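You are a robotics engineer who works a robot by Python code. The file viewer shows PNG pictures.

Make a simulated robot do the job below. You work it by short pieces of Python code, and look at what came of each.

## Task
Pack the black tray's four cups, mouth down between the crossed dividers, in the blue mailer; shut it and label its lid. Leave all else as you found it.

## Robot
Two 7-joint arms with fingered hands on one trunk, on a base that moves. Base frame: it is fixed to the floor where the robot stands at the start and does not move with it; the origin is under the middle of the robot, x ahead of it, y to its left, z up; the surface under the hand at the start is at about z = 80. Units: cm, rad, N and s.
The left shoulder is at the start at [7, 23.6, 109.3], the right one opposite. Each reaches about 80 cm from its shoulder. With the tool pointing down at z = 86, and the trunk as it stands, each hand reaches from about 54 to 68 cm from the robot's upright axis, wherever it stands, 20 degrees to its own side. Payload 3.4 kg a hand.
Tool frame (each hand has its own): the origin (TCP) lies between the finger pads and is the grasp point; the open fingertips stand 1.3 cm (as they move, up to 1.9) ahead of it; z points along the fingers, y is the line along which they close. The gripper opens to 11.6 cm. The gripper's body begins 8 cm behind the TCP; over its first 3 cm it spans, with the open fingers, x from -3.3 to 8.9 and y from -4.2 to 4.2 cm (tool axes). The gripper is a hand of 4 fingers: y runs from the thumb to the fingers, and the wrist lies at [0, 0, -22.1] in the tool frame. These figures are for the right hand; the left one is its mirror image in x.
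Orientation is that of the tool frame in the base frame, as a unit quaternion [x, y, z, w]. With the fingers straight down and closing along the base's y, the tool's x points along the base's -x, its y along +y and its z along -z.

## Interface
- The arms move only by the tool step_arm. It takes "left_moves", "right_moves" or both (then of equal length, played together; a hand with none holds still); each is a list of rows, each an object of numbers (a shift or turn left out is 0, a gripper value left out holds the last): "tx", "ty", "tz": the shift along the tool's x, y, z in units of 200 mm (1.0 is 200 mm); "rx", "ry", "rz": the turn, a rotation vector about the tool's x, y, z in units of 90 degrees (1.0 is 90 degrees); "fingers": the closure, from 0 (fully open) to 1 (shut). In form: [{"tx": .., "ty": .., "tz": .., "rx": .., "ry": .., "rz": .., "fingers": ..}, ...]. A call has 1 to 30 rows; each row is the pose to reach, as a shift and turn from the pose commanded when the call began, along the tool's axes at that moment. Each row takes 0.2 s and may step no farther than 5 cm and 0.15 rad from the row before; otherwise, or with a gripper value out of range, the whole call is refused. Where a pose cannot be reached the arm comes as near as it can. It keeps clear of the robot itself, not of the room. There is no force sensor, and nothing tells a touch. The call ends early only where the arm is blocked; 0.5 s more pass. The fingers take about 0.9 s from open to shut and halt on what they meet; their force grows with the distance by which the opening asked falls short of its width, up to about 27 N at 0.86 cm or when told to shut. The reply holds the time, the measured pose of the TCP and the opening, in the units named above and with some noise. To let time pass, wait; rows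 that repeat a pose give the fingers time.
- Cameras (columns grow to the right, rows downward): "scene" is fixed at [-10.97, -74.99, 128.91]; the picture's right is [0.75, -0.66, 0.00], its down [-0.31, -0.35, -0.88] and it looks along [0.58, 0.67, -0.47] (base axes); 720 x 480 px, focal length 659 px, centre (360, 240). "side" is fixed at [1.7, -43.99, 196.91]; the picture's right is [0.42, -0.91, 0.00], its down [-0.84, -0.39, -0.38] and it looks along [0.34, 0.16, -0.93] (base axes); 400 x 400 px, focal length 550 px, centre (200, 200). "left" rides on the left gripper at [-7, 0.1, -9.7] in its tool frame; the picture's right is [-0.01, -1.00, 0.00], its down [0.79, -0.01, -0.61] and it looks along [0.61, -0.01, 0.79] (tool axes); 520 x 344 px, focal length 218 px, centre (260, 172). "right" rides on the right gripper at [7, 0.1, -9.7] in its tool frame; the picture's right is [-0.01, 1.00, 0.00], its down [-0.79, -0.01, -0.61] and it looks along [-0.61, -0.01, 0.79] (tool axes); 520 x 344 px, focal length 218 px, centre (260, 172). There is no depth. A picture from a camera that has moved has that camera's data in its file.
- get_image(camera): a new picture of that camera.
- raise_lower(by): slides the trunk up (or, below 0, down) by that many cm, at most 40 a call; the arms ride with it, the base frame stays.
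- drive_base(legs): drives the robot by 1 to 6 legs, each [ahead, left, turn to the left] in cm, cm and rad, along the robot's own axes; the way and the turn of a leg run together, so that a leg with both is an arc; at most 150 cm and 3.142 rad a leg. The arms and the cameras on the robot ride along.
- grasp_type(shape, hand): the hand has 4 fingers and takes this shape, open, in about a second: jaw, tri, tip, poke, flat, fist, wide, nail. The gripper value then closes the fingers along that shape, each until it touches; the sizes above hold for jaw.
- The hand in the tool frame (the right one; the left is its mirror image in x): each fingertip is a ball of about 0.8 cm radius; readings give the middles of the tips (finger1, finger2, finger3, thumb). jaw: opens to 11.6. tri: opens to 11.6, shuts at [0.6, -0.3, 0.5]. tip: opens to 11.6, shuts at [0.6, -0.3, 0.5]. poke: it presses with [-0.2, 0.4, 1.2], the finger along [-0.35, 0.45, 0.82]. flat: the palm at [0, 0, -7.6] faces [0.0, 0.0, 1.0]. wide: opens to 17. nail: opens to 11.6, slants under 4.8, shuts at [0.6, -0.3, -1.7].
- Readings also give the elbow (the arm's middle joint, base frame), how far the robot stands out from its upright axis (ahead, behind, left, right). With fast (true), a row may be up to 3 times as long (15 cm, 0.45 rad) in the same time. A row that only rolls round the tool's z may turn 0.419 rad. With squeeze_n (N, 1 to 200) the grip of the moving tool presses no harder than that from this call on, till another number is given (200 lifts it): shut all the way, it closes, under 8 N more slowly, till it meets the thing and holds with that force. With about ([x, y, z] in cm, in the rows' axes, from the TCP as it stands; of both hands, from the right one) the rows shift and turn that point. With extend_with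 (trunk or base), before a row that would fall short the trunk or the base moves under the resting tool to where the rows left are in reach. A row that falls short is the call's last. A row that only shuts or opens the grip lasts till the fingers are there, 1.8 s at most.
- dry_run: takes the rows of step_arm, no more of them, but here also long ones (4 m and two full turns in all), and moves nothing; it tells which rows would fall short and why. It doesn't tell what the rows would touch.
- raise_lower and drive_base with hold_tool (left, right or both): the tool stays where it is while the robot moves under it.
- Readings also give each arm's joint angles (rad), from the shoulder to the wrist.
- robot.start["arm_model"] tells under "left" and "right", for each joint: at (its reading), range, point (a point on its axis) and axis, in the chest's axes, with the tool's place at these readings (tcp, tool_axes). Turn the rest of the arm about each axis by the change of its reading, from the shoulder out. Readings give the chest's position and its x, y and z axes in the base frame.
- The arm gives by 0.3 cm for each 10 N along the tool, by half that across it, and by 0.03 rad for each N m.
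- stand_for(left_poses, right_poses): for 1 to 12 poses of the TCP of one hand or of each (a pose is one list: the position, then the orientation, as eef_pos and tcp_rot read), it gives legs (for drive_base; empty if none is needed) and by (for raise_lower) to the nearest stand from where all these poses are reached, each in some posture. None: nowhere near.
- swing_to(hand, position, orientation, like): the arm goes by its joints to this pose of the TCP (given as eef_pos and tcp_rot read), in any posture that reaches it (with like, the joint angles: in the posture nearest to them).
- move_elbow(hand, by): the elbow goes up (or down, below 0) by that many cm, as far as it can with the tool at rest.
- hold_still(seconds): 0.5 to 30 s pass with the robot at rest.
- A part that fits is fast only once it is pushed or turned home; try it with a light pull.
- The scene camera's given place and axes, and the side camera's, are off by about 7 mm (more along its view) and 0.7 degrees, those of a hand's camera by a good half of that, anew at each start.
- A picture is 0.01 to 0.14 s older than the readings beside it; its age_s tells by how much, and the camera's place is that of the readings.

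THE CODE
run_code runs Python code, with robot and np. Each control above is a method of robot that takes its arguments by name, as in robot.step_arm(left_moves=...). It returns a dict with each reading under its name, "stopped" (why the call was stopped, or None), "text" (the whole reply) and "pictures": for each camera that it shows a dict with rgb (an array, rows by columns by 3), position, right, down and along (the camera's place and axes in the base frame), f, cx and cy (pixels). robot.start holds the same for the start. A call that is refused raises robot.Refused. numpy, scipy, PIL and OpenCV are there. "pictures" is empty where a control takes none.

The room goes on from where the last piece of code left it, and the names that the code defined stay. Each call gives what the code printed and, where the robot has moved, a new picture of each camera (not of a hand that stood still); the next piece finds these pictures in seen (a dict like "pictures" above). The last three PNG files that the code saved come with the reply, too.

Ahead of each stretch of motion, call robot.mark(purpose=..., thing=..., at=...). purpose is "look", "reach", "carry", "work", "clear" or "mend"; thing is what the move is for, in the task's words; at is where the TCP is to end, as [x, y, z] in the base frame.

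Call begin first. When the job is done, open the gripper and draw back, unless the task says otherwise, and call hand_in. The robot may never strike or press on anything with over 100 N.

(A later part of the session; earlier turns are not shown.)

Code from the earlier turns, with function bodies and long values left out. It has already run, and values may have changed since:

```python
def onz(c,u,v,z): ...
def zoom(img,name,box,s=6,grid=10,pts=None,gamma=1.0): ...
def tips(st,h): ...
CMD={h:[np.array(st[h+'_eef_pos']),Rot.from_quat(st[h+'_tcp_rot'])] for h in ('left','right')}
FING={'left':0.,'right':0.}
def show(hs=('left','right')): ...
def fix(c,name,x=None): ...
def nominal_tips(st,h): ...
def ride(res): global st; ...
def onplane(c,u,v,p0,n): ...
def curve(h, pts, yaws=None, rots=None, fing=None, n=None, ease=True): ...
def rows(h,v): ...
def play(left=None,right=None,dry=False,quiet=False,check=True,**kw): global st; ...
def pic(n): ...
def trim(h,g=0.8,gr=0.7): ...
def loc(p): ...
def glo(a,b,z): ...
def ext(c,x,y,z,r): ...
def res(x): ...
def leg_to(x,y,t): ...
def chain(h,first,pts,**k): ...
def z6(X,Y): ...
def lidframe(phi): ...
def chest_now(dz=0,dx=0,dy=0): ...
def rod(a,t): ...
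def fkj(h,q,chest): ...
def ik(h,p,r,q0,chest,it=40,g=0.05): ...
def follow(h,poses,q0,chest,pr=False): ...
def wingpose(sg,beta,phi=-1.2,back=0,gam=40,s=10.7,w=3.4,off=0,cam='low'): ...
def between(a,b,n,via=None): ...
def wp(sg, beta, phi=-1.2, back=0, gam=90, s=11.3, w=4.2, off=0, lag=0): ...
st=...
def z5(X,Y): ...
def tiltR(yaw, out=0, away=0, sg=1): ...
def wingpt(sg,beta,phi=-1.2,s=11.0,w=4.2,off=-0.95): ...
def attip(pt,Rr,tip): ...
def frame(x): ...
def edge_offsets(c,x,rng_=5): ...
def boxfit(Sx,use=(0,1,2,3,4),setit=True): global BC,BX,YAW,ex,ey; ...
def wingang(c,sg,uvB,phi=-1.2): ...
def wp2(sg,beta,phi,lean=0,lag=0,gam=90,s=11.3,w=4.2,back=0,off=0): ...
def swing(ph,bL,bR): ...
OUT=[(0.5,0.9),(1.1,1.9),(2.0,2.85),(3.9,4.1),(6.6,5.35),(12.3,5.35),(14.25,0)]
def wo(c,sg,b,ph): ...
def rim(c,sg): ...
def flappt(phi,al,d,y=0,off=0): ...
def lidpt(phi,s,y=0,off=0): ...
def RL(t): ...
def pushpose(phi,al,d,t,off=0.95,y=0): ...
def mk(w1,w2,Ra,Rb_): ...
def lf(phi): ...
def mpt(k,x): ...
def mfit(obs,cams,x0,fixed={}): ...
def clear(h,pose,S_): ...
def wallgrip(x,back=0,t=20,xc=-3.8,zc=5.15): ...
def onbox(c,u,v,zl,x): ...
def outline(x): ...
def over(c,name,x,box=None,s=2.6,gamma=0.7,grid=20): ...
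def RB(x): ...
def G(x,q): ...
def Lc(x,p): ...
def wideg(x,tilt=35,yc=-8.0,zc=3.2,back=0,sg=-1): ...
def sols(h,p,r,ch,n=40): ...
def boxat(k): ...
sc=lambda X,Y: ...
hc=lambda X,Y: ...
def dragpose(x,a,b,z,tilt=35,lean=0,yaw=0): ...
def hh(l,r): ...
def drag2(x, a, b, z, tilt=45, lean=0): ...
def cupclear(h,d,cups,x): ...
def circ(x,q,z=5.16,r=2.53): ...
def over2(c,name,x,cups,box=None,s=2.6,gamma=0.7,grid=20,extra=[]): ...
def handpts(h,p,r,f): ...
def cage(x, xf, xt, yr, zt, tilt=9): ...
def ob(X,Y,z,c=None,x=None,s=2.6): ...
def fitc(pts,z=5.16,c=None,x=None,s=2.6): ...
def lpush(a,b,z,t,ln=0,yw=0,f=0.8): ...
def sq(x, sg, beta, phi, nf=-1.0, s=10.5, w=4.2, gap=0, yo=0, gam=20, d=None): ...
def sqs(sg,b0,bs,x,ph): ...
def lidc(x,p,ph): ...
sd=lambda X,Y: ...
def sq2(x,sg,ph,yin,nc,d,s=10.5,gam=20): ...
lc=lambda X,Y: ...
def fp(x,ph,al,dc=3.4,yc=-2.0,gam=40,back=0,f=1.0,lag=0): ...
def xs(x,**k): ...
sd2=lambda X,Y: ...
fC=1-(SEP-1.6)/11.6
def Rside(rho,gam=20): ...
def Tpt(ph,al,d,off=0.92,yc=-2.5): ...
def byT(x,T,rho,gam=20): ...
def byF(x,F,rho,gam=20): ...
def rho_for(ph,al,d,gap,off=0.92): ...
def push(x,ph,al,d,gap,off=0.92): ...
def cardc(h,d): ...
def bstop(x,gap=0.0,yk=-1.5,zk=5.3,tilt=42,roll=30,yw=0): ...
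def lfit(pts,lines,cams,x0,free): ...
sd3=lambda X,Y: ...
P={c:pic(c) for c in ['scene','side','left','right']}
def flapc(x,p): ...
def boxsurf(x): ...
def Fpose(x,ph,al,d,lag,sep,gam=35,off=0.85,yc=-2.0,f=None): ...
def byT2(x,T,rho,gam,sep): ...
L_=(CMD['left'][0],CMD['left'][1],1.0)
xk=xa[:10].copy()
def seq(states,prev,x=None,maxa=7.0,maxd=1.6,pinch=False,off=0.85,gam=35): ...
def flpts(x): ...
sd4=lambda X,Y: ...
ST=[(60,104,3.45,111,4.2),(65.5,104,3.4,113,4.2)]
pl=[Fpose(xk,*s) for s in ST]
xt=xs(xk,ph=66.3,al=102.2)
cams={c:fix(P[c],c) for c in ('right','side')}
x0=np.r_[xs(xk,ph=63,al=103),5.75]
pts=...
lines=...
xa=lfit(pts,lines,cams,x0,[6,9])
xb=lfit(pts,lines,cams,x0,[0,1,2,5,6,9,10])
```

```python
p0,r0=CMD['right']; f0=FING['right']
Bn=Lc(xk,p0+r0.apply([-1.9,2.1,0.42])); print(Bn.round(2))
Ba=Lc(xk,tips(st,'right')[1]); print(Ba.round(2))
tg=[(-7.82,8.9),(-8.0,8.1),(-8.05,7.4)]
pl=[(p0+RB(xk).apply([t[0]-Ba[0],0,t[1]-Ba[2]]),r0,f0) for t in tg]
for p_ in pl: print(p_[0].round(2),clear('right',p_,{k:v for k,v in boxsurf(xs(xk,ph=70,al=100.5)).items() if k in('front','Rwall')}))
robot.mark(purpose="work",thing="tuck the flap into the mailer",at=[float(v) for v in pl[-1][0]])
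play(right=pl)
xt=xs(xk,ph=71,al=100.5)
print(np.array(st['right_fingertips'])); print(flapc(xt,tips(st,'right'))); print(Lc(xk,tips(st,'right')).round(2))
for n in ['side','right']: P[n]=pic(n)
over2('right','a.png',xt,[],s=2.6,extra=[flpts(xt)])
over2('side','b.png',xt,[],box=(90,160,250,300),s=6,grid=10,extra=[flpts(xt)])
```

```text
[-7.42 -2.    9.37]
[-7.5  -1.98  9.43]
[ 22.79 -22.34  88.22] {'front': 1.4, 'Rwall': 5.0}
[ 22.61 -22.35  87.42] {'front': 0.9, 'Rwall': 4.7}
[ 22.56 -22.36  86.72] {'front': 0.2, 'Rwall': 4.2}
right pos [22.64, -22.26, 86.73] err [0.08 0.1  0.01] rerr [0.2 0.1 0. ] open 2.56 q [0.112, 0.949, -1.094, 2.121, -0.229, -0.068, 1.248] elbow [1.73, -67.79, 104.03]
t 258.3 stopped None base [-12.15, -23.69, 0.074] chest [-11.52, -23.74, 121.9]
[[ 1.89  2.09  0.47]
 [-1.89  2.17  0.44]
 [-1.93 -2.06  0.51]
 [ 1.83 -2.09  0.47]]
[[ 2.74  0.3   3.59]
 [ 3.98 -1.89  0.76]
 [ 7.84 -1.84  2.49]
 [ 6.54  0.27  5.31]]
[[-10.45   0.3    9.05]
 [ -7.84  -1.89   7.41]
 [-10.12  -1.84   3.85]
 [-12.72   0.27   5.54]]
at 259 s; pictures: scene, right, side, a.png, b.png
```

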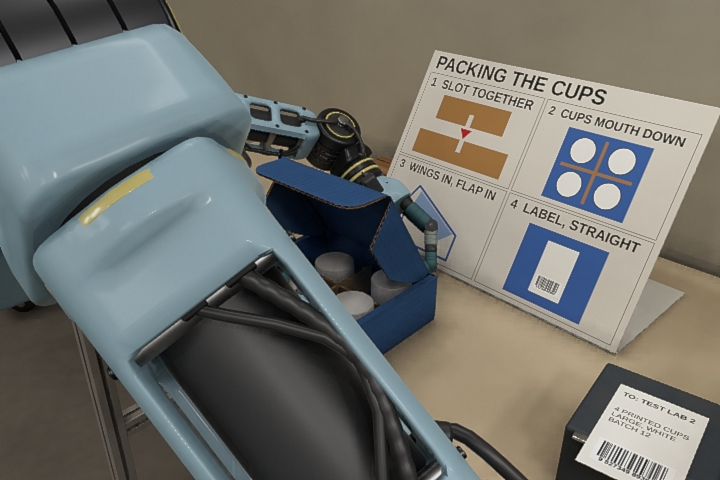

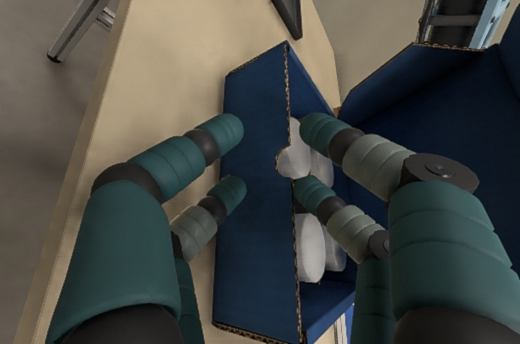

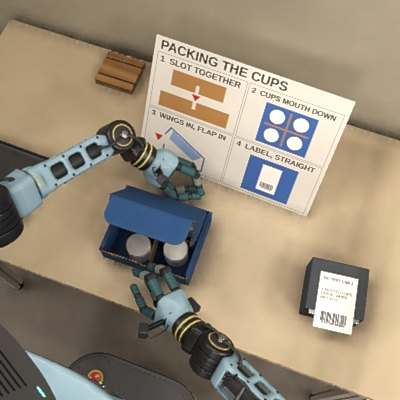

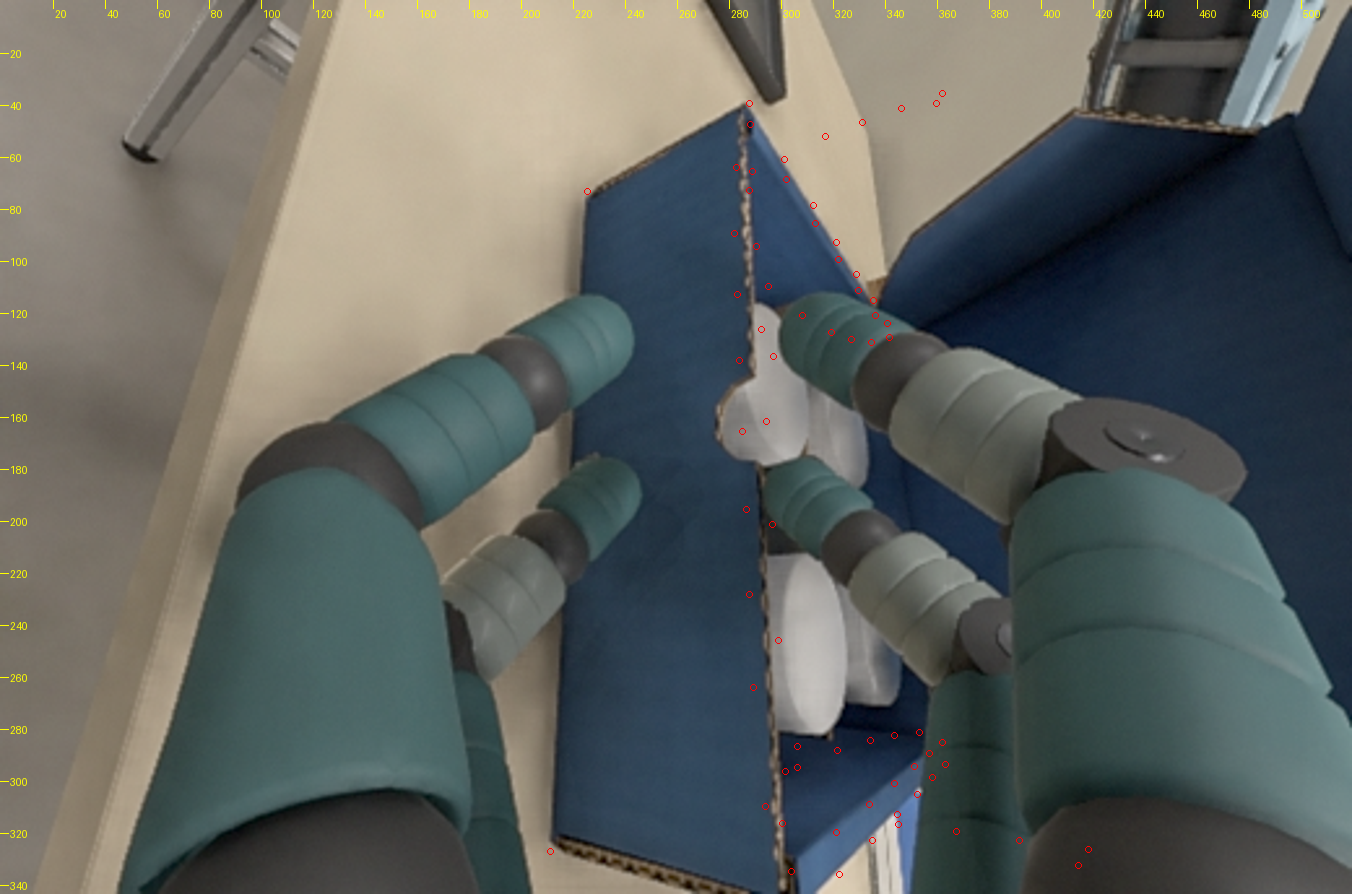

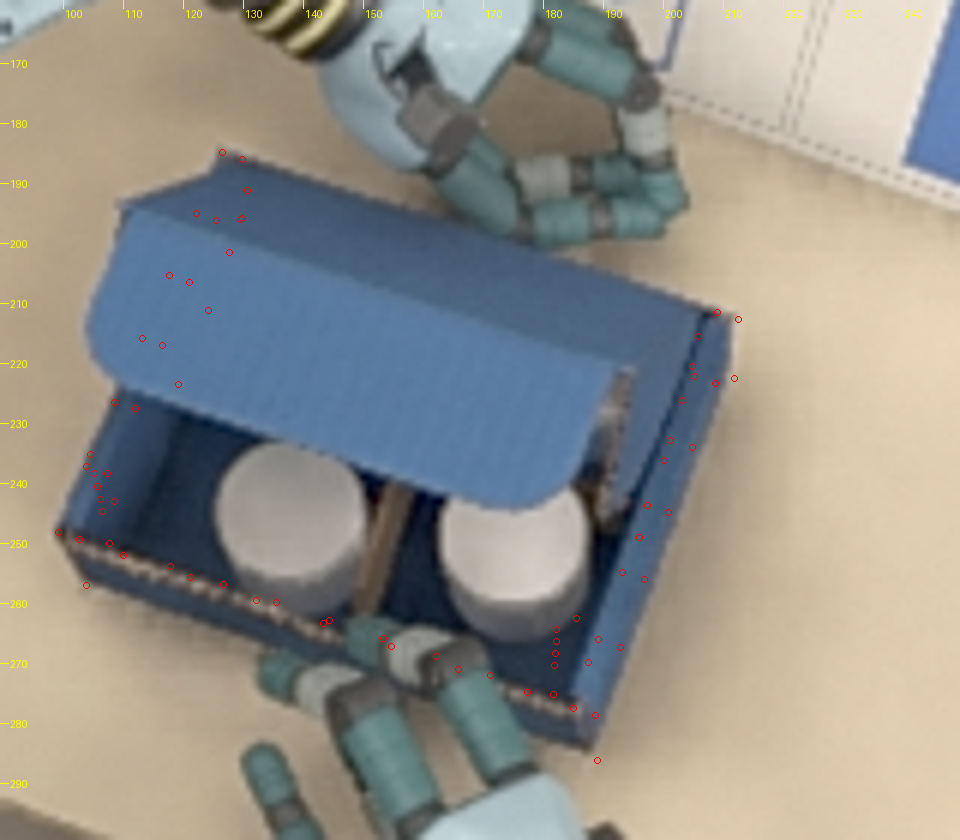

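```python
for n in ['side','right','scene','left']: P[n]=pic(n)
xt=xs(xk,ph=30,al=55)
dv=np.array([G(xk,np.array([0.44,y,4.3])) for y in (-8.27,-6,-3,0,3,6,8.12)])
over2('scene','a.png',xt,[],box=(240,140,460,370),s=5,grid=20,gamma=0.5,extra=[flpts(xt),dv])
over2('left','b.png',xt,[],s=2.6,gamma=0.5,extra=[flpts(xt),dv])
over2('side','c.png',xt,[],box=(90,160,230,300),s=7,grid=10,gamma=0.5,extra=[flpts(xt),dv])
```

```text
at 259 s; pictures: a.png, b.png, c.png
```

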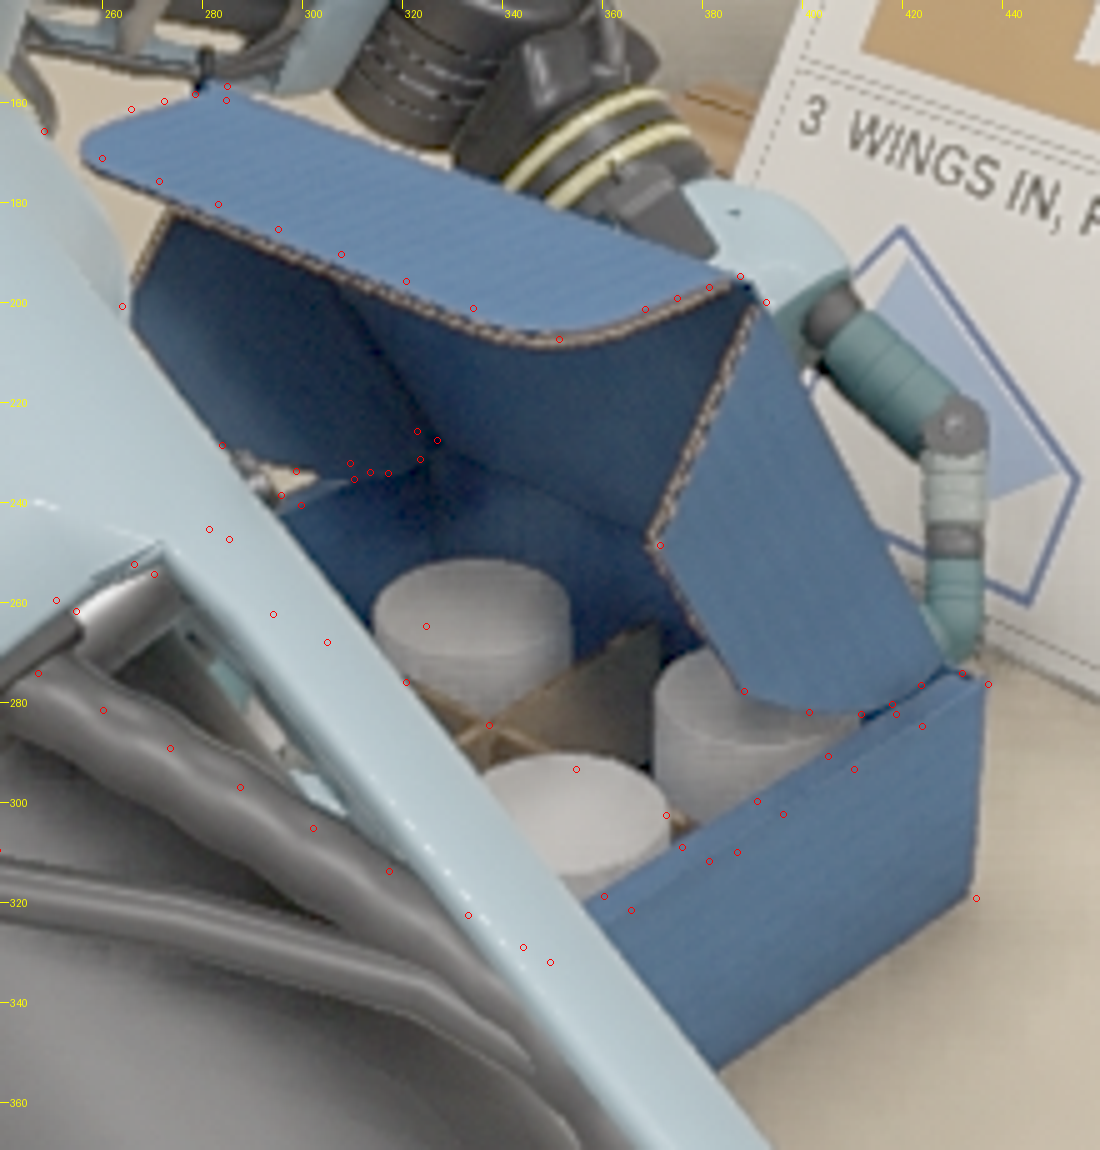

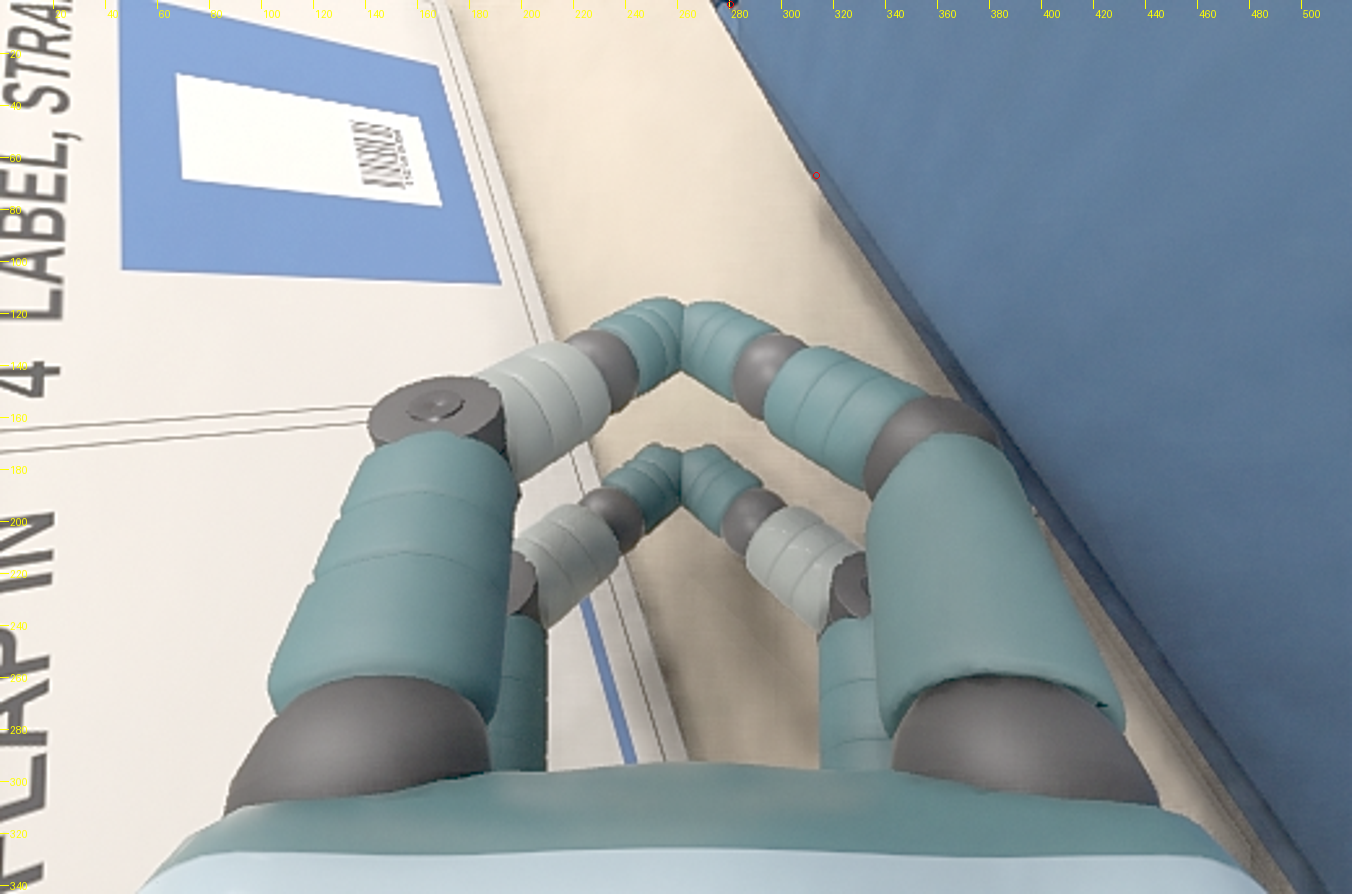

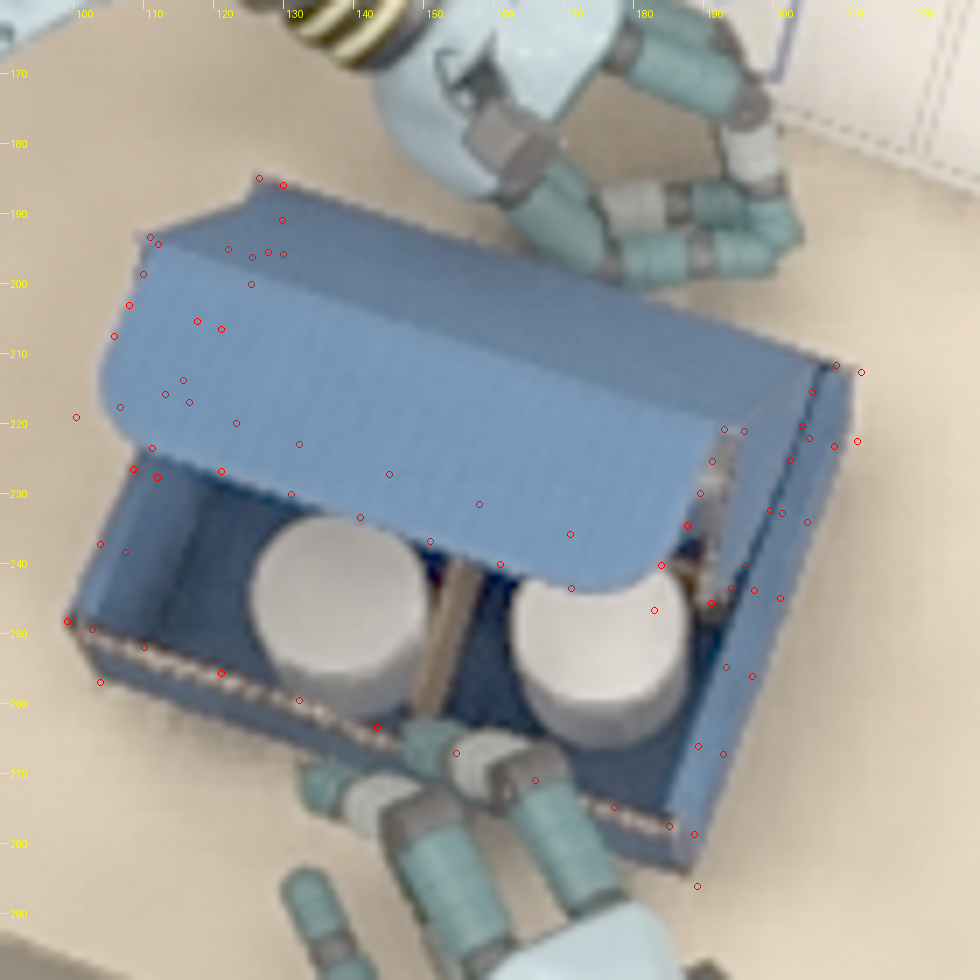

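```python
def avg(n,k=6):
    ims=[pic(n) for _ in range(k)]; o=dict(ims[-1]); o['rgb']=np.mean([i['rgb'].astype(float) for i in ims],axis=0).round().astype(np.uint8); return o
for n in ['side','right','scene']: P[n]=avg(n)
zoom(P['right'],'a.png',(270,20,520,200),5.4,10,gamma=0.5)
zoom(P['scene'],'b.png',(250,150,440,320),7,10,gamma=0.5)
zoom(P['side'],'c.png',(165,200,220,270),16,5,gamma=0.5)
```

```text
at 259 s; pictures: a.png, b.png, c.png
```

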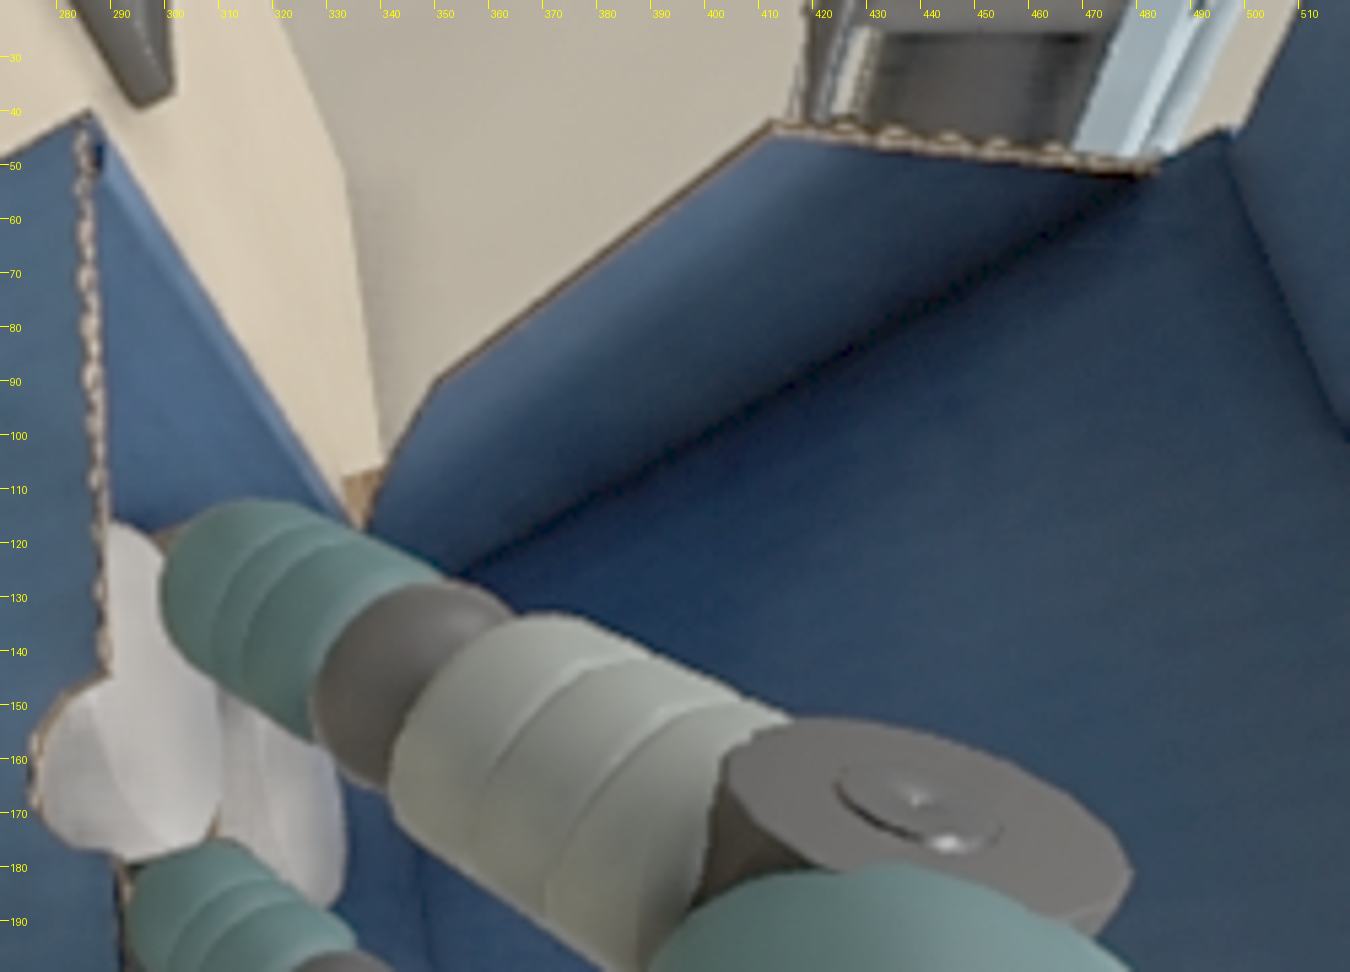

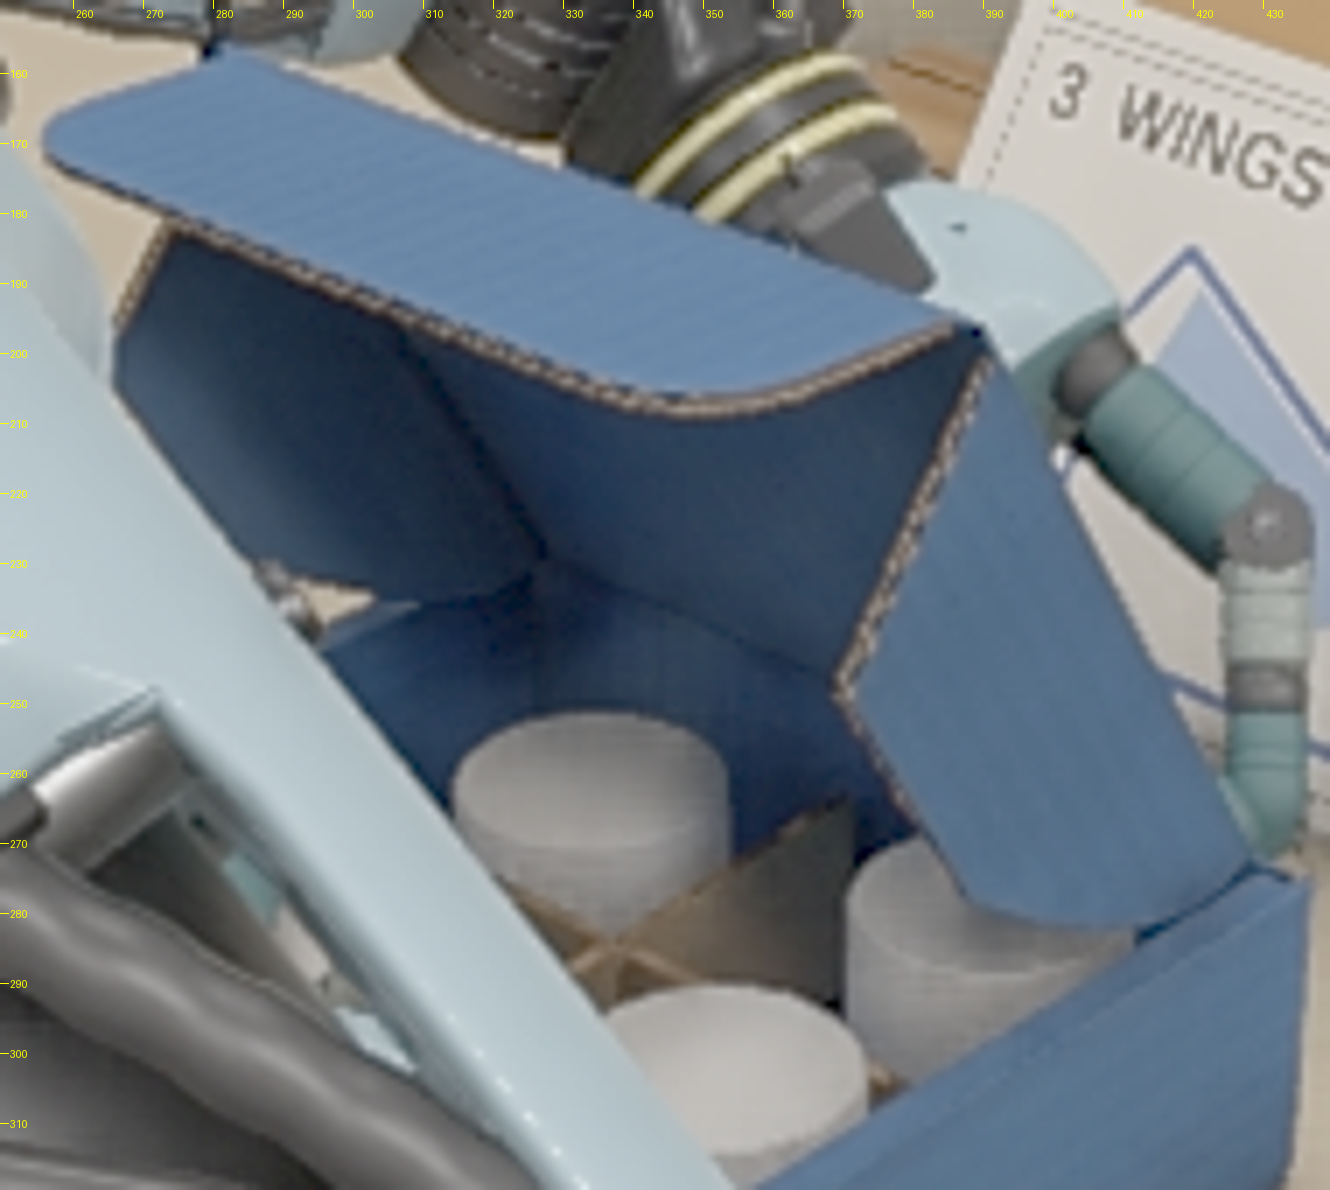

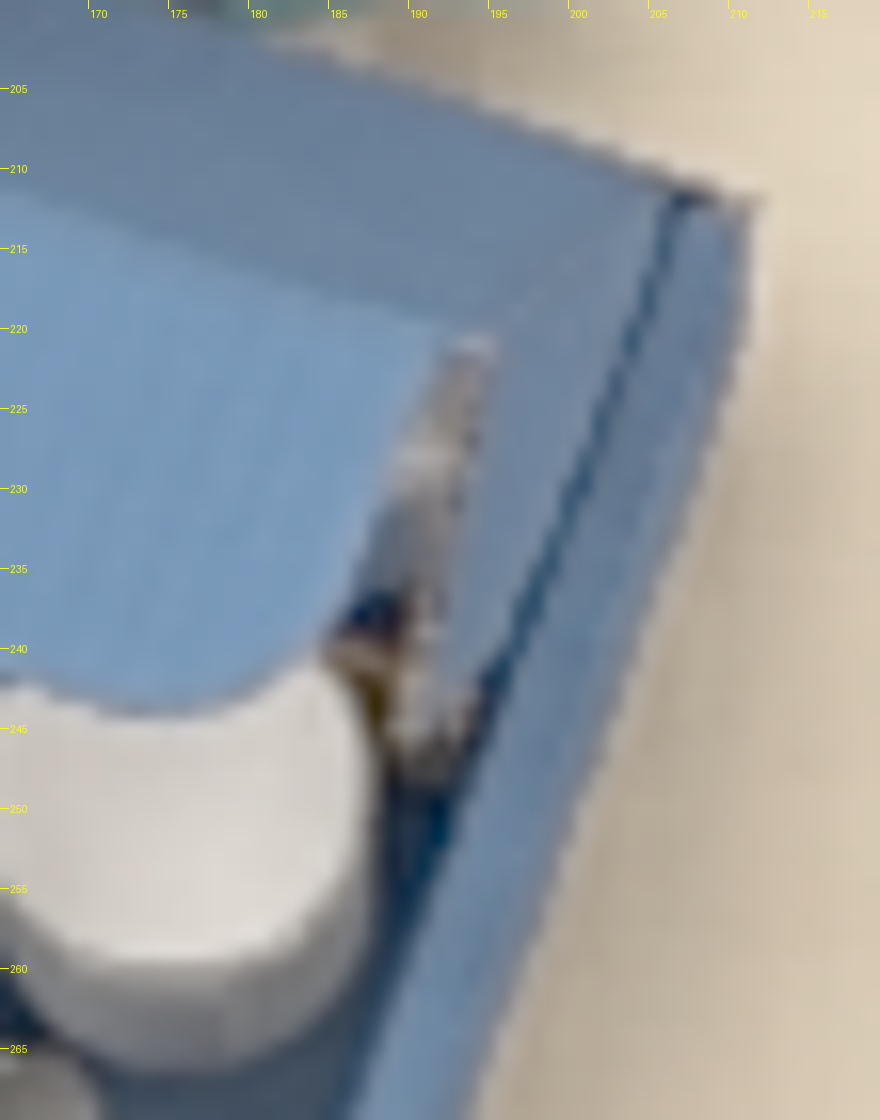

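```python
cams={c:fix(P[c],c) for c in ('right','side','scene')}
a_=lambda X,Y:np.array((270+X/5.4,20+Y/5.4)); b_=lambda X,Y:np.array((250+X/7,150+Y/7)); c_=lambda X,Y:np.array((165+X/16,200+Y/16))
print(OUT)
x0=np.r_[xs(xk,ph=31,al=59),5.75]
pts=[(('w',1,12.3,5.35),'right',a_(770,125)),(('w',1,14.25,0),'right',a_(1155,168)),(('w',1,6.6,5.35),'right',a_(435,380)),(('b',-7.75,9.9,6.37),'right',a_(88,112)),
     (('w',1,12.3,5.35),'scene',b_(111,352)),(('w',-1,12.3,5.35),'scene',b_(843,692)),(('w',-1,14.25,0),'scene',b_(985,362)),(('w',-1,6.6,5.35),'scene',b_(965,900)),(('f',0,-8.3),'scene',b_(957,325)),(('f',0,8.3),'scene',b_(222,52)),
     (('b',7.75,-9.9,6.37),'scene',b_(1310,885)),
     (('w',-1,12.3,5.35),'side',c_(405,745)),(('w',-1,14.25,0),'side',c_(480,345)),(('b',7.75,-9.9,6.37),'side',c_(750,200))]
lines=[(('f','L',-6),('f','L',6),'scene',[b_(130,198),b_(400,315),b_(600,395)])]
xa=lfit(pts,lines,cams,x0,[6,7,8,9])
xb=lfit(pts,lines,cams,x0,[0,1,2,5,6,7,8,9])
for x in(xa,xb):
    print('cross',Lc(x,onz(cams['scene'],*b_(612,945),x[2]+4.3)).round(2),'back end',Lc(x,onz(cams['scene'],*b_(850,795),x[2]+4.3)).round(2))
    print('left end (right cam)',Lc(x,onz(cams['right'],*a_(205,515),x[2]+4.3)).round(2))
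```

```text
[(0.5, 0.9), (1.1, 1.9), (2.0, 2.85), (3.9, 4.1), (6.6, 5.35), (12.3, 5.35), (14.25, 0)]
[ 33.02 -20.1   80.13   0.     0.     5.45  30.81  89.07  88.94  56.71
   5.75]
[ 1.8 -0.2  2.7 -1.6  1.4  0.1  1.5 -0.5 -1.9  2.4 -0.3  1.4  1.4  0.2
 -0.4  0.2  0.2  0.4  2.6  1.1  0.1  0.1  0.3  0.1  1.1  1.   0.8  0.4
  0.5 -0.3 -0.1]
[ 33.14 -19.87  79.99   0.     0.     5.03  30.3   89.06  87.34  58.11
   5.75]
[ 0.3  0.2 -0.7 -0.4  0.9 -0.2  1.  -0.3 -1.4  1.5 -0.   0.9  1.  -0.2
 -0.3  0.1 -0.2 -0.1  3.5  0.5 -0.7  0.4  0.1 -0.7  0.4 -0.1  0.2  0.1
  0.2 -0.3  0.1]
cross [0.41 0.05 4.3 ] back end [7.23 0.49 4.3 ]
left end (right cam) [1.06 8.67 4.3 ]
cross [ 0.42 -0.01  4.3 ] back end [7.26 0.48 4.3 ]
left end (right cam) [1.24 8.71 4.3 ]
at 259 s; pictures: none, as the robot has not moved
```

```python
from scipy.optimize import brentq
xk=xa[:10].copy(); xk[:2]=[33.06,-20.03]; xk[6]=30.6; xk[9]=57.3; xk[8]=88
SEP=6.5; GAM=30
def corner(ph,al,d,gap,off=0.95,yc=-2.0,x=None,gam=None):
    x=xk if x is None else x; T=Tpt(ph,al,d,off,yc); H,sh,n=lf(ph)
    g=lambda rho: -(T-SEP*lf(rho)[2]-H)@n-0.95-gap
    rho=brentq(g,ph-88,ph+10); F=T-SEP*lf(rho)[2]
    return byT2(x,T,rho,gam or GAM,SEP),rho,(F-H)@sh
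KS=[(30.6,57.3,4.4,2.0),(38,60,4.35,1.4),(45,64,4.3,1.0),(52,70,4.2,0.7),(56,78,4.05,0.5),(58,86,3.9,0.4),(59,94,3.75,0.3),(60,101,3.6,0.1),(64,101,3.6,0),(68,101,3.6,0),(72,100.5,3.6,0)]
PL=[]
for s in KS:
    w,rho,sF=corner(*s); PL.append(w)
    print(s,'rho',round(rho),'lag',round(s[0]+s[1]-rho),'sF',round(sF,1),w[0].round(1),clear('right',w,{k:v for k,v in boxsurf(xs(xk,ph=s[0],al=s[1])).items() if k in('lid','flap','Rw','front','Rwall')}),hh(L_,w))
# way up and over
cur=(CMD['right'][0],CMD['right'][1],FING['right'])
w0,rho0,_=corner(*KS[0])
V=[byT2(xk,np.array([-12.5,-2,8.5]),50,34,4.6),byT2(xk,np.array([-13.0,-2,17.5]),30,32,5.6),byT2(xk,np.array([-9.0,-2,22.3]),10,30,6.5),byT2(xk,Tpt(30.6,57.3,4.4,2.3,-2),rho0,30,6.5)]
up=curve('right',[w[0] for w in V],rots=[(i,w[1]) for i,w in enumerate(V)],fing=[(i,w[2]) for i,w in enumerate(V)])
for p_ in up: print(p_[0].round(1),round(p_[2],2),clear('right',p_,{k:v for k,v in boxsurf(xk).items() if k in('lid','flap','Rw','front','Rwall')}),hh(L_,p_))
w,j,e,qs=follow('right',up+PL,np.array(st['right_joint angles']),chest_now()); print(w,j,e); print(np.array(qs).round(2))
```

```text
(30.6, 57.3, 4.4, 2.0) rho 11 lag 76 sF 16.0 [ 31.7 -21.6 102.9] {'lid': 2.4, 'flap': 0.2, 'Rw': 5.4, 'front': 13.6, 'Rwall': 14.9} 6.6
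(38, 60, 4.35, 1.4) rho 8 lag 90 sF 14.7 [ 30.1 -21.7 100.9] {'lid': 1.6, 'flap': 0.2, 'Rw': 4.4, 'front': 11.5, 'Rwall': 13.3} 6.5
(45, 64, 4.3, 1.0) rho 11 lag 98 sF 14.0 [ 28.7 -21.9  99. ] {'lid': 1.2, 'flap': 0.2, 'Rw': 3.8, 'front': 9.3, 'Rwall': 11.4} 7.1
(52, 70, 4.2, 0.7) rho 16 lag 106 sF 13.5 [ 27.6 -22.   97. ] {'lid': 0.9, 'flap': 0.2, 'Rw': 3.4, 'front': 7.0, 'Rwall': 9.2} 7.8
(56, 78, 4.05, 0.5) rho 19 lag 115 sF 12.8 [ 27.3 -22.   95.5] {'lid': 0.7, 'flap': 0.2, 'Rw': 3.0, 'front': 5.4, 'Rwall': 7.8} 7.9
(58, 86, 3.9, 0.4) rho 21 lag 123 sF 12.2 [ 27.5 -22.   94.7] {'lid': 0.6, 'flap': 0.2, 'Rw': 2.8, 'front': 4.5, 'Rwall': 6.9} 7.8
(59, 94, 3.75, 0.3) rho 20 lag 133 sF 11.5 [ 27.9 -21.9  94.1] {'lid': 0.5, 'flap': 0.2, 'Rw': 2.7, 'front': 4.0, 'Rwall': 6.3} 7.5
(60, 101, 3.6, 0.1) rho 17 lag 144 sF 10.8 [ 28.4 -21.9  93.6] {'lid': 0.3, 'flap': 0.2, 'Rw': 2.5, 'front': 3.6, 'Rwall': 6.0} 7.3
(64, 101, 3.6, 0) rho 20 lag 145 sF 10.6 [ 28.  -21.9  92.7] {'lid': 0.2, 'flap': 0.2, 'Rw': 2.4, 'front': 2.5, 'Rwall': 5.1} 7.8
(68, 101, 3.6, 0) rho 24 lag 145 sF 10.6 [ 27.6 -22.   91.8] {'lid': 0.2, 'flap': 0.2, 'Rw': 2.4, 'front': 1.5, 'Rwall': 4.3} 8.4
(72, 100.5, 3.6, 0) rho 28 lag 145 sF 10.7 [ 27.2 -22.   90.8] {'lid': 0.2, 'flap': 0.2, 'Rw': 2.4, 'front': 0.4, 'Rwall': 3.5} 8.9
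[ 21.7 -22.4  88.5] 0.76 {'lid': 10.8, 'flap': 7.1, 'Rw': 6.3, 'front': 2.0, 'Rwall': 5.9} 15.5
[ 20.8 -22.5  91.9] 0.74 {'lid': 9.7, 'flap': 4.7, 'Rw': 6.5, 'front': 4.5, 'Rwall': 7.9} 15.3
[ 21.  -22.5  95.5] 0.71 {'lid': 8.4, 'flap': 2.6, 'Rw': 7.1, 'front': 6.9, 'Rwall': 9.7} 14.7
[ 21.4 -22.5  99. ] 0.67 {'lid': 7.9, 'flap': 2.1, 'Rw': 8.2, 'front': 10.0, 'Rwall': 12.3} 14.5
[ 22.2 -22.4 101.6] 0.64 {'lid': 7.3, 'flap': 1.7, 'Rw': 8.5, 'front': 12.3, 'Rwall': 14.2} 14.3
[ 24.2 -22.3 103.7] 0.61 {'lid': 6.0, 'flap': 2.5, 'Rw': 7.9, 'front': 14.0, 'Rwall': 15.7} 13.1
[ 26.7 -22.1 104.8] 0.58 {'lid': 4.6, 'flap': 3.3, 'Rw': 7.0, 'front': 15.1, 'Rwall': 16.7} 11.4
[ 30.2 -21.7 104.6] 0.58 {'lid': 3.5, 'flap': 1.8, 'Rw': 6.6, 'front': 15.0, 'Rwall': 16.5} 8.8
[ 31.7 -21.6 104.3] 0.58 {'lid': 3.6, 'flap': 1.5, 'Rw': 6.7, 'front': 14.9, 'Rwall': 16.1} 7.6
0.03 4 0.0
[[ 0.17  1.02 -1.14  2.21 -0.17 -0.11  1.27]
 [ 0.37  1.12 -1.28  2.34  0.   -0.2   1.3 ]
 [ 0.7   1.18 -1.46  2.44  0.34 -0.26  1.27]
 [ 1.02  1.21 -1.6   2.49  0.8  -0.3   1.13]
 [ 1.2   1.21 -1.63  2.47  1.27 -0.35  0.94]
 [ 1.26  1.17 -1.54  2.37  1.68 -0.45  0.75]
 [ 1.23  1.09 -1.43  2.23  1.92 -0.59  0.67]
 [ 1.17  1.01 -1.33  2.09  1.97 -0.67  0.6 ]
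 [ 1.11  0.97 -1.27  2.02  1.96 -0.71  0.57]
 [ 1.04  0.95 -1.23  2.01  1.92 -0.71  0.55]
 [ 0.96  0.96 -1.21  2.03  1.9  -0.72  0.57]
 [ 0.88  0.99 -1.2   2.08  1.83 -0.65  0.54]
 [ 0.8   1.01 -1.21  2.12  1.73 -0.57  0.48]
 [ 0.74  1.01 -1.21  2.13  1.68 -0.52  0.43]
 [ 0.7   1.   -1.19  2.11  1.67 -0.51  0.39]
 [ 0.68  0.98 -1.17  2.08  1.68 -0.53  0.37]
 [ 0.67  0.95 -1.15  2.03  1.72 -0.58  0.36]
 [ 0.62  0.95 -1.14  2.04  1.68 -0.54  0.32]
 [ 0.56  0.96 -1.13  2.05  1.64 -0.48  0.26]
 [ 0.51  0.96 -1.13  2.06  1.6  -0.43  0.19]]
at 259 s; pictures: none, as the robot has not moved
```

```python
KS=[(30.6,57.3,4.4,0.7),(37,60,4.35,0.65),(43,63.5,4.3,0.6),(49,68,4.2,0.55),(54,75,4.1,0.5),(57,83,3.95,0.4),(58.5,91,3.8,0.3),(59.5,97,3.7,0.2),(60,101,3.6,0.1)]
PL=[]
for s in KS:
    w,rho,sF=corner(*s); PL.append(w)
    print(s,'rho',round(rho),'lag',round(s[0]+s[1]-rho),'sF',round(sF,1),w[0].round(1),clear('right',w,{k:v for k,v in boxsurf(xs(xk,ph=s[0],al=s[1])).items() if k in('lid','flap','Rw','front','Rwall')}),hh(L_,w))
w0,rho0,_=corner(*KS[0])
V=[byT2(xk,np.array([-12.0,-2,8.5]),48,31,4.6),byT2(xk,np.array([-12.2,-2,17.5]),24,26,5.6),byT2(xk,np.array([-8.6,-2,22.3]),3,27,6.5),byT2(xk,Tpt(30.6,57.3,4.5,2.0,-2),rho0,30,6.5)]
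up=curve('right',[w[0] for w in V],rots=[(i,w[1]) for i,w in enumerate(V)],fing=[(i,w[2]) for i,w in enumerate(V)])
for p_ in up: print(p_[0].round(1),round(p_[2],2),clear('right',p_,{k:v for k,v in boxsurf(xk).items() if k in('lid','flap','Rw','front','Rwall')}),hh(L_,p_))
w,j,e,qs=follow('right',up+PL,np.array(st['right_joint angles']),chest_now()); print(w,j,e)
al_=up+PL
print([round((a[1].inv()*b[1]).magnitude(),3) for a,b in zip(al_[:-1],al_[1:])])
play(right=up+PL,dry=True)
```

```text
(30.6, 57.3, 4.4, 0.7) rho -11 lag 99 sF 13.8 [ 32.4 -21.5 101.6] {'lid': 0.9, 'flap': 0.2, 'Rw': 3.6, 'front': 13.6, 'Rwall': 13.8} 5.1
(37, 60, 4.35, 0.65) rho -4 lag 101 sF 13.6 [ 30.8 -21.7 100.5] {'lid': 0.8, 'flap': 0.2, 'Rw': 3.5, 'front': 11.7, 'Rwall': 13.1} 5.8
(43, 63.5, 4.3, 0.6) rho 3 lag 104 sF 13.5 [ 29.4 -21.8  99.1] {'lid': 0.8, 'flap': 0.2, 'Rw': 3.4, 'front': 9.9, 'Rwall': 12.0} 6.6
(49, 68, 4.2, 0.55) rho 10 lag 107 sF 13.3 [ 28.3 -21.9  97.6] {'lid': 0.7, 'flap': 0.2, 'Rw': 3.3, 'front': 7.9, 'Rwall': 10.2} 7.3
(54, 75, 4.1, 0.5) rho 17 lag 112 sF 13.0 [ 27.6 -22.   96.1] {'lid': 0.7, 'flap': 0.2, 'Rw': 3.1, 'front': 6.1, 'Rwall': 8.5} 7.8
(57, 83, 3.95, 0.4) rho 19 lag 121 sF 12.4 [ 27.5 -22.   95. ] {'lid': 0.6, 'flap': 0.2, 'Rw': 2.8, 'front': 4.9, 'Rwall': 7.3} 7.8
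(58.5, 91, 3.8, 0.3) rho 20 lag 130 sF 11.7 [ 27.8 -22.   94.4] {'lid': 0.5, 'flap': 0.2, 'Rw': 2.7, 'front': 4.2, 'Rwall': 6.6} 7.6
(59.5, 97, 3.7, 0.2) rho 19 lag 138 sF 11.2 [ 28.1 -21.9  93.9] {'lid': 0.4, 'flap': 0.2, 'Rw': 2.6, 'front': 3.8, 'Rwall': 6.1} 7.4
(60, 101, 3.6, 0.1) rho 17 lag 144 sF 10.8 [ 28.4 -21.9  93.6] {'lid': 0.3, 'flap': 0.2, 'Rw': 2.5, 'front': 3.6, 'Rwall': 6.0} 7.3
[ 22.  -22.4  88.4] 0.76 {'lid': 10.5, 'flap': 7.0, 'Rw': 6.0, 'front': 1.9, 'Rwall': 5.6} 15.2
[ 21.4 -22.5  91.6] 0.74 {'lid': 9.1, 'flap': 4.5, 'Rw': 5.6, 'front': 3.9, 'Rwall': 7.2} 14.8
[ 21.6 -22.5  94.3] 0.72 {'lid': 7.8, 'flap': 2.4, 'Rw': 5.7, 'front': 5.7, 'Rwall': 8.6} 14.2
[ 22.  -22.6  97.1] 0.69 {'lid': 6.8, 'flap': 0.9, 'Rw': 6.3, 'front': 8.0, 'Rwall': 10.4} 13.8
[ 22.5 -22.6  99.6] 0.67 {'lid': 6.2, 'flap': 0.8, 'Rw': 6.7, 'front': 10.3, 'Rwall': 12.4} 13.5
[ 23.4 -22.5 101.5] 0.64 {'lid': 5.9, 'flap': 0.6, 'Rw': 6.7, 'front': 12.1, 'Rwall': 14.0} 13.1
[ 25.  -22.4 103.2] 0.61 {'lid': 5.0, 'flap': 1.8, 'Rw': 6.3, 'front': 13.7, 'Rwall': 15.4} 12.1
[ 27.  -22.1 104.4] 0.59 {'lid': 3.9, 'flap': 2.6, 'Rw': 5.9, 'front': 14.9, 'Rwall': 16.5} 10.8
[ 29.  -21.9 104.3] 0.58 {'lid': 2.6, 'flap': 2.2, 'Rw': 5.2, 'front': 15.2, 'Rwall': 16.7} 9.2
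[ 31.3 -21.6 103.4] 0.58 {'lid': 1.4, 'flap': 1.3, 'Rw': 4.5, 'front': 15.0, 'Rwall': 15.5} 6.9
[ 32.3 -21.5 102.7] 0.58 {'lid': 1.3, 'flap': 1.2, 'Rw': 4.3, 'front': 14.6, 'Rwall': 14.7} 5.7
0.06 3 0.0
[0.109, 0.123, 0.126, 0.123, 0.123, 0.124, 0.124, 0.122, 0.124, 0.056, 0.0, 0.124, 0.124, 0.12, 0.119, 0.05, 0.004, 0.013, 0.031]
every row is in reach
right fingertips at the last pose, as now bent (base frame): [[29.9, -20.4, 95.6], [31.0, -22.3, 92.5], [27.0, -22.6, 91.2], [25.9, -20.8, 94.2]]
at 259 s; pictures: scene, side
```

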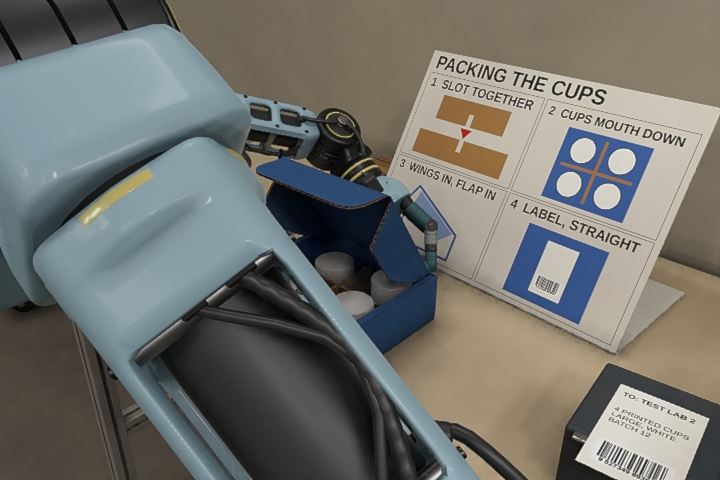

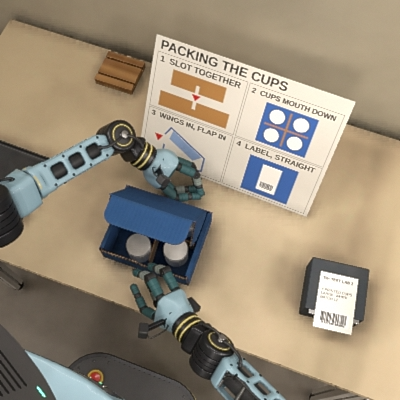

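```python
V=[byT2(xk,np.array([-12.0,-2,8.5]),48,31,4.2),byT2(xk,np.array([-12.3,-2,18.3]),24,25,4.2),byT2(xk,np.array([-9.0,-2,22.5]),3,27,6.5),byT2(xk,Tpt(30.6,57.3,4.5,2.0,-2),rho0,30,6.5)]
up=curve('right',[w[0] for w in V],rots=[(i,w[1]) for i,w in enumerate(V)],fing=[(i,w[2]) for i,w in enumerate(V)])
fs=[p_[2] for p_ in up]; fs=[FING['right'] if FING['right']-f<0.04 else (fC if f-fC<0.04 else f) for f in fs]
up=[(p_[0],p_[1],f) for p_,f in zip(up,fs)]
cl=[clear('right',p_,{k:v for k,v in boxsurf(xk).items() if k in('lid','flap')}) for p_ in up]; print(cl,np.round(fs,2))
assert min(min(c.values()) for c in cl)>=1.0
robot.mark(purpose="mend",thing="mailer's front flap, which sprang off the fingertip",at=[float(v) for v in PL[-1][0]])
play(right=up+PL)
xt=xs(xk,ph=60,al=101)
print(np.array(st['right_fingertips'])); print(flapc(xt,tips(st,'right'))); print(lidc(xk,tips(st,'right'),60))
for n in ['side','right']: P[n]=pic(n)
over2('right','a.png',xt,[],s=2.6,extra=[flpts(xt)])
over2('side','b.png',xt,[],box=(90,160,250,300),s=6,grid=10,extra=[flpts(xt)])
```

```text
[{'lid': 10.6, 'flap': 7.0}, {'lid': 9.3, 'flap': 4.7}, {'lid': 8.0, 'flap': 2.6}, {'lid': 7.3, 'flap': 1.4}, {'lid': 7.1, 'flap': 1.8}, {'lid': 6.9, 'flap': 1.9}, {'lid': 6.0, 'flap': 1.9}, {'lid': 4.3, 'flap': 2.8}, {'lid': 2.9, 'flap': 2.4}, {'lid': 1.4, 'flap': 1.3}, {'lid': 1.3, 'flap': 1.2}] [0.78 0.78 0.78 0.78 0.78 0.78 0.67 0.58 0.58 0.58 0.58]
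right pos [28.32, -21.92, 93.79] err [-0.07 -0.02  0.19] rerr [0.2 0.  0. ] open 4.87 q [1.677, 0.852, -2.293, 2.047, 0.29, 0.185, 2.155] elbow [17.75, -64.74, 121.86]
t 263.2 stopped None base [-12.15, -23.69, 0.074] chest [-11.39, -23.85, 121.83]
[[ 1.87  3.25  0.5 ]
 [-1.9   3.22  0.46]
 [-1.9  -3.36  0.48]
 [ 1.79 -3.23  0.43]]
[[-3.   -0.07 -2.26]
 [-0.35 -1.98 -4.15]
 [ 3.54 -1.96  1.15]
 [ 0.86 -0.17  2.95]]
[[13.28 -0.07 -3.37]
 [10.92 -1.98 -1.14]
 [15.39 -1.96  3.69]
 [17.66 -0.17  1.4 ]]
at 263 s; pictures: scene, right, side, a.png, b.png
```

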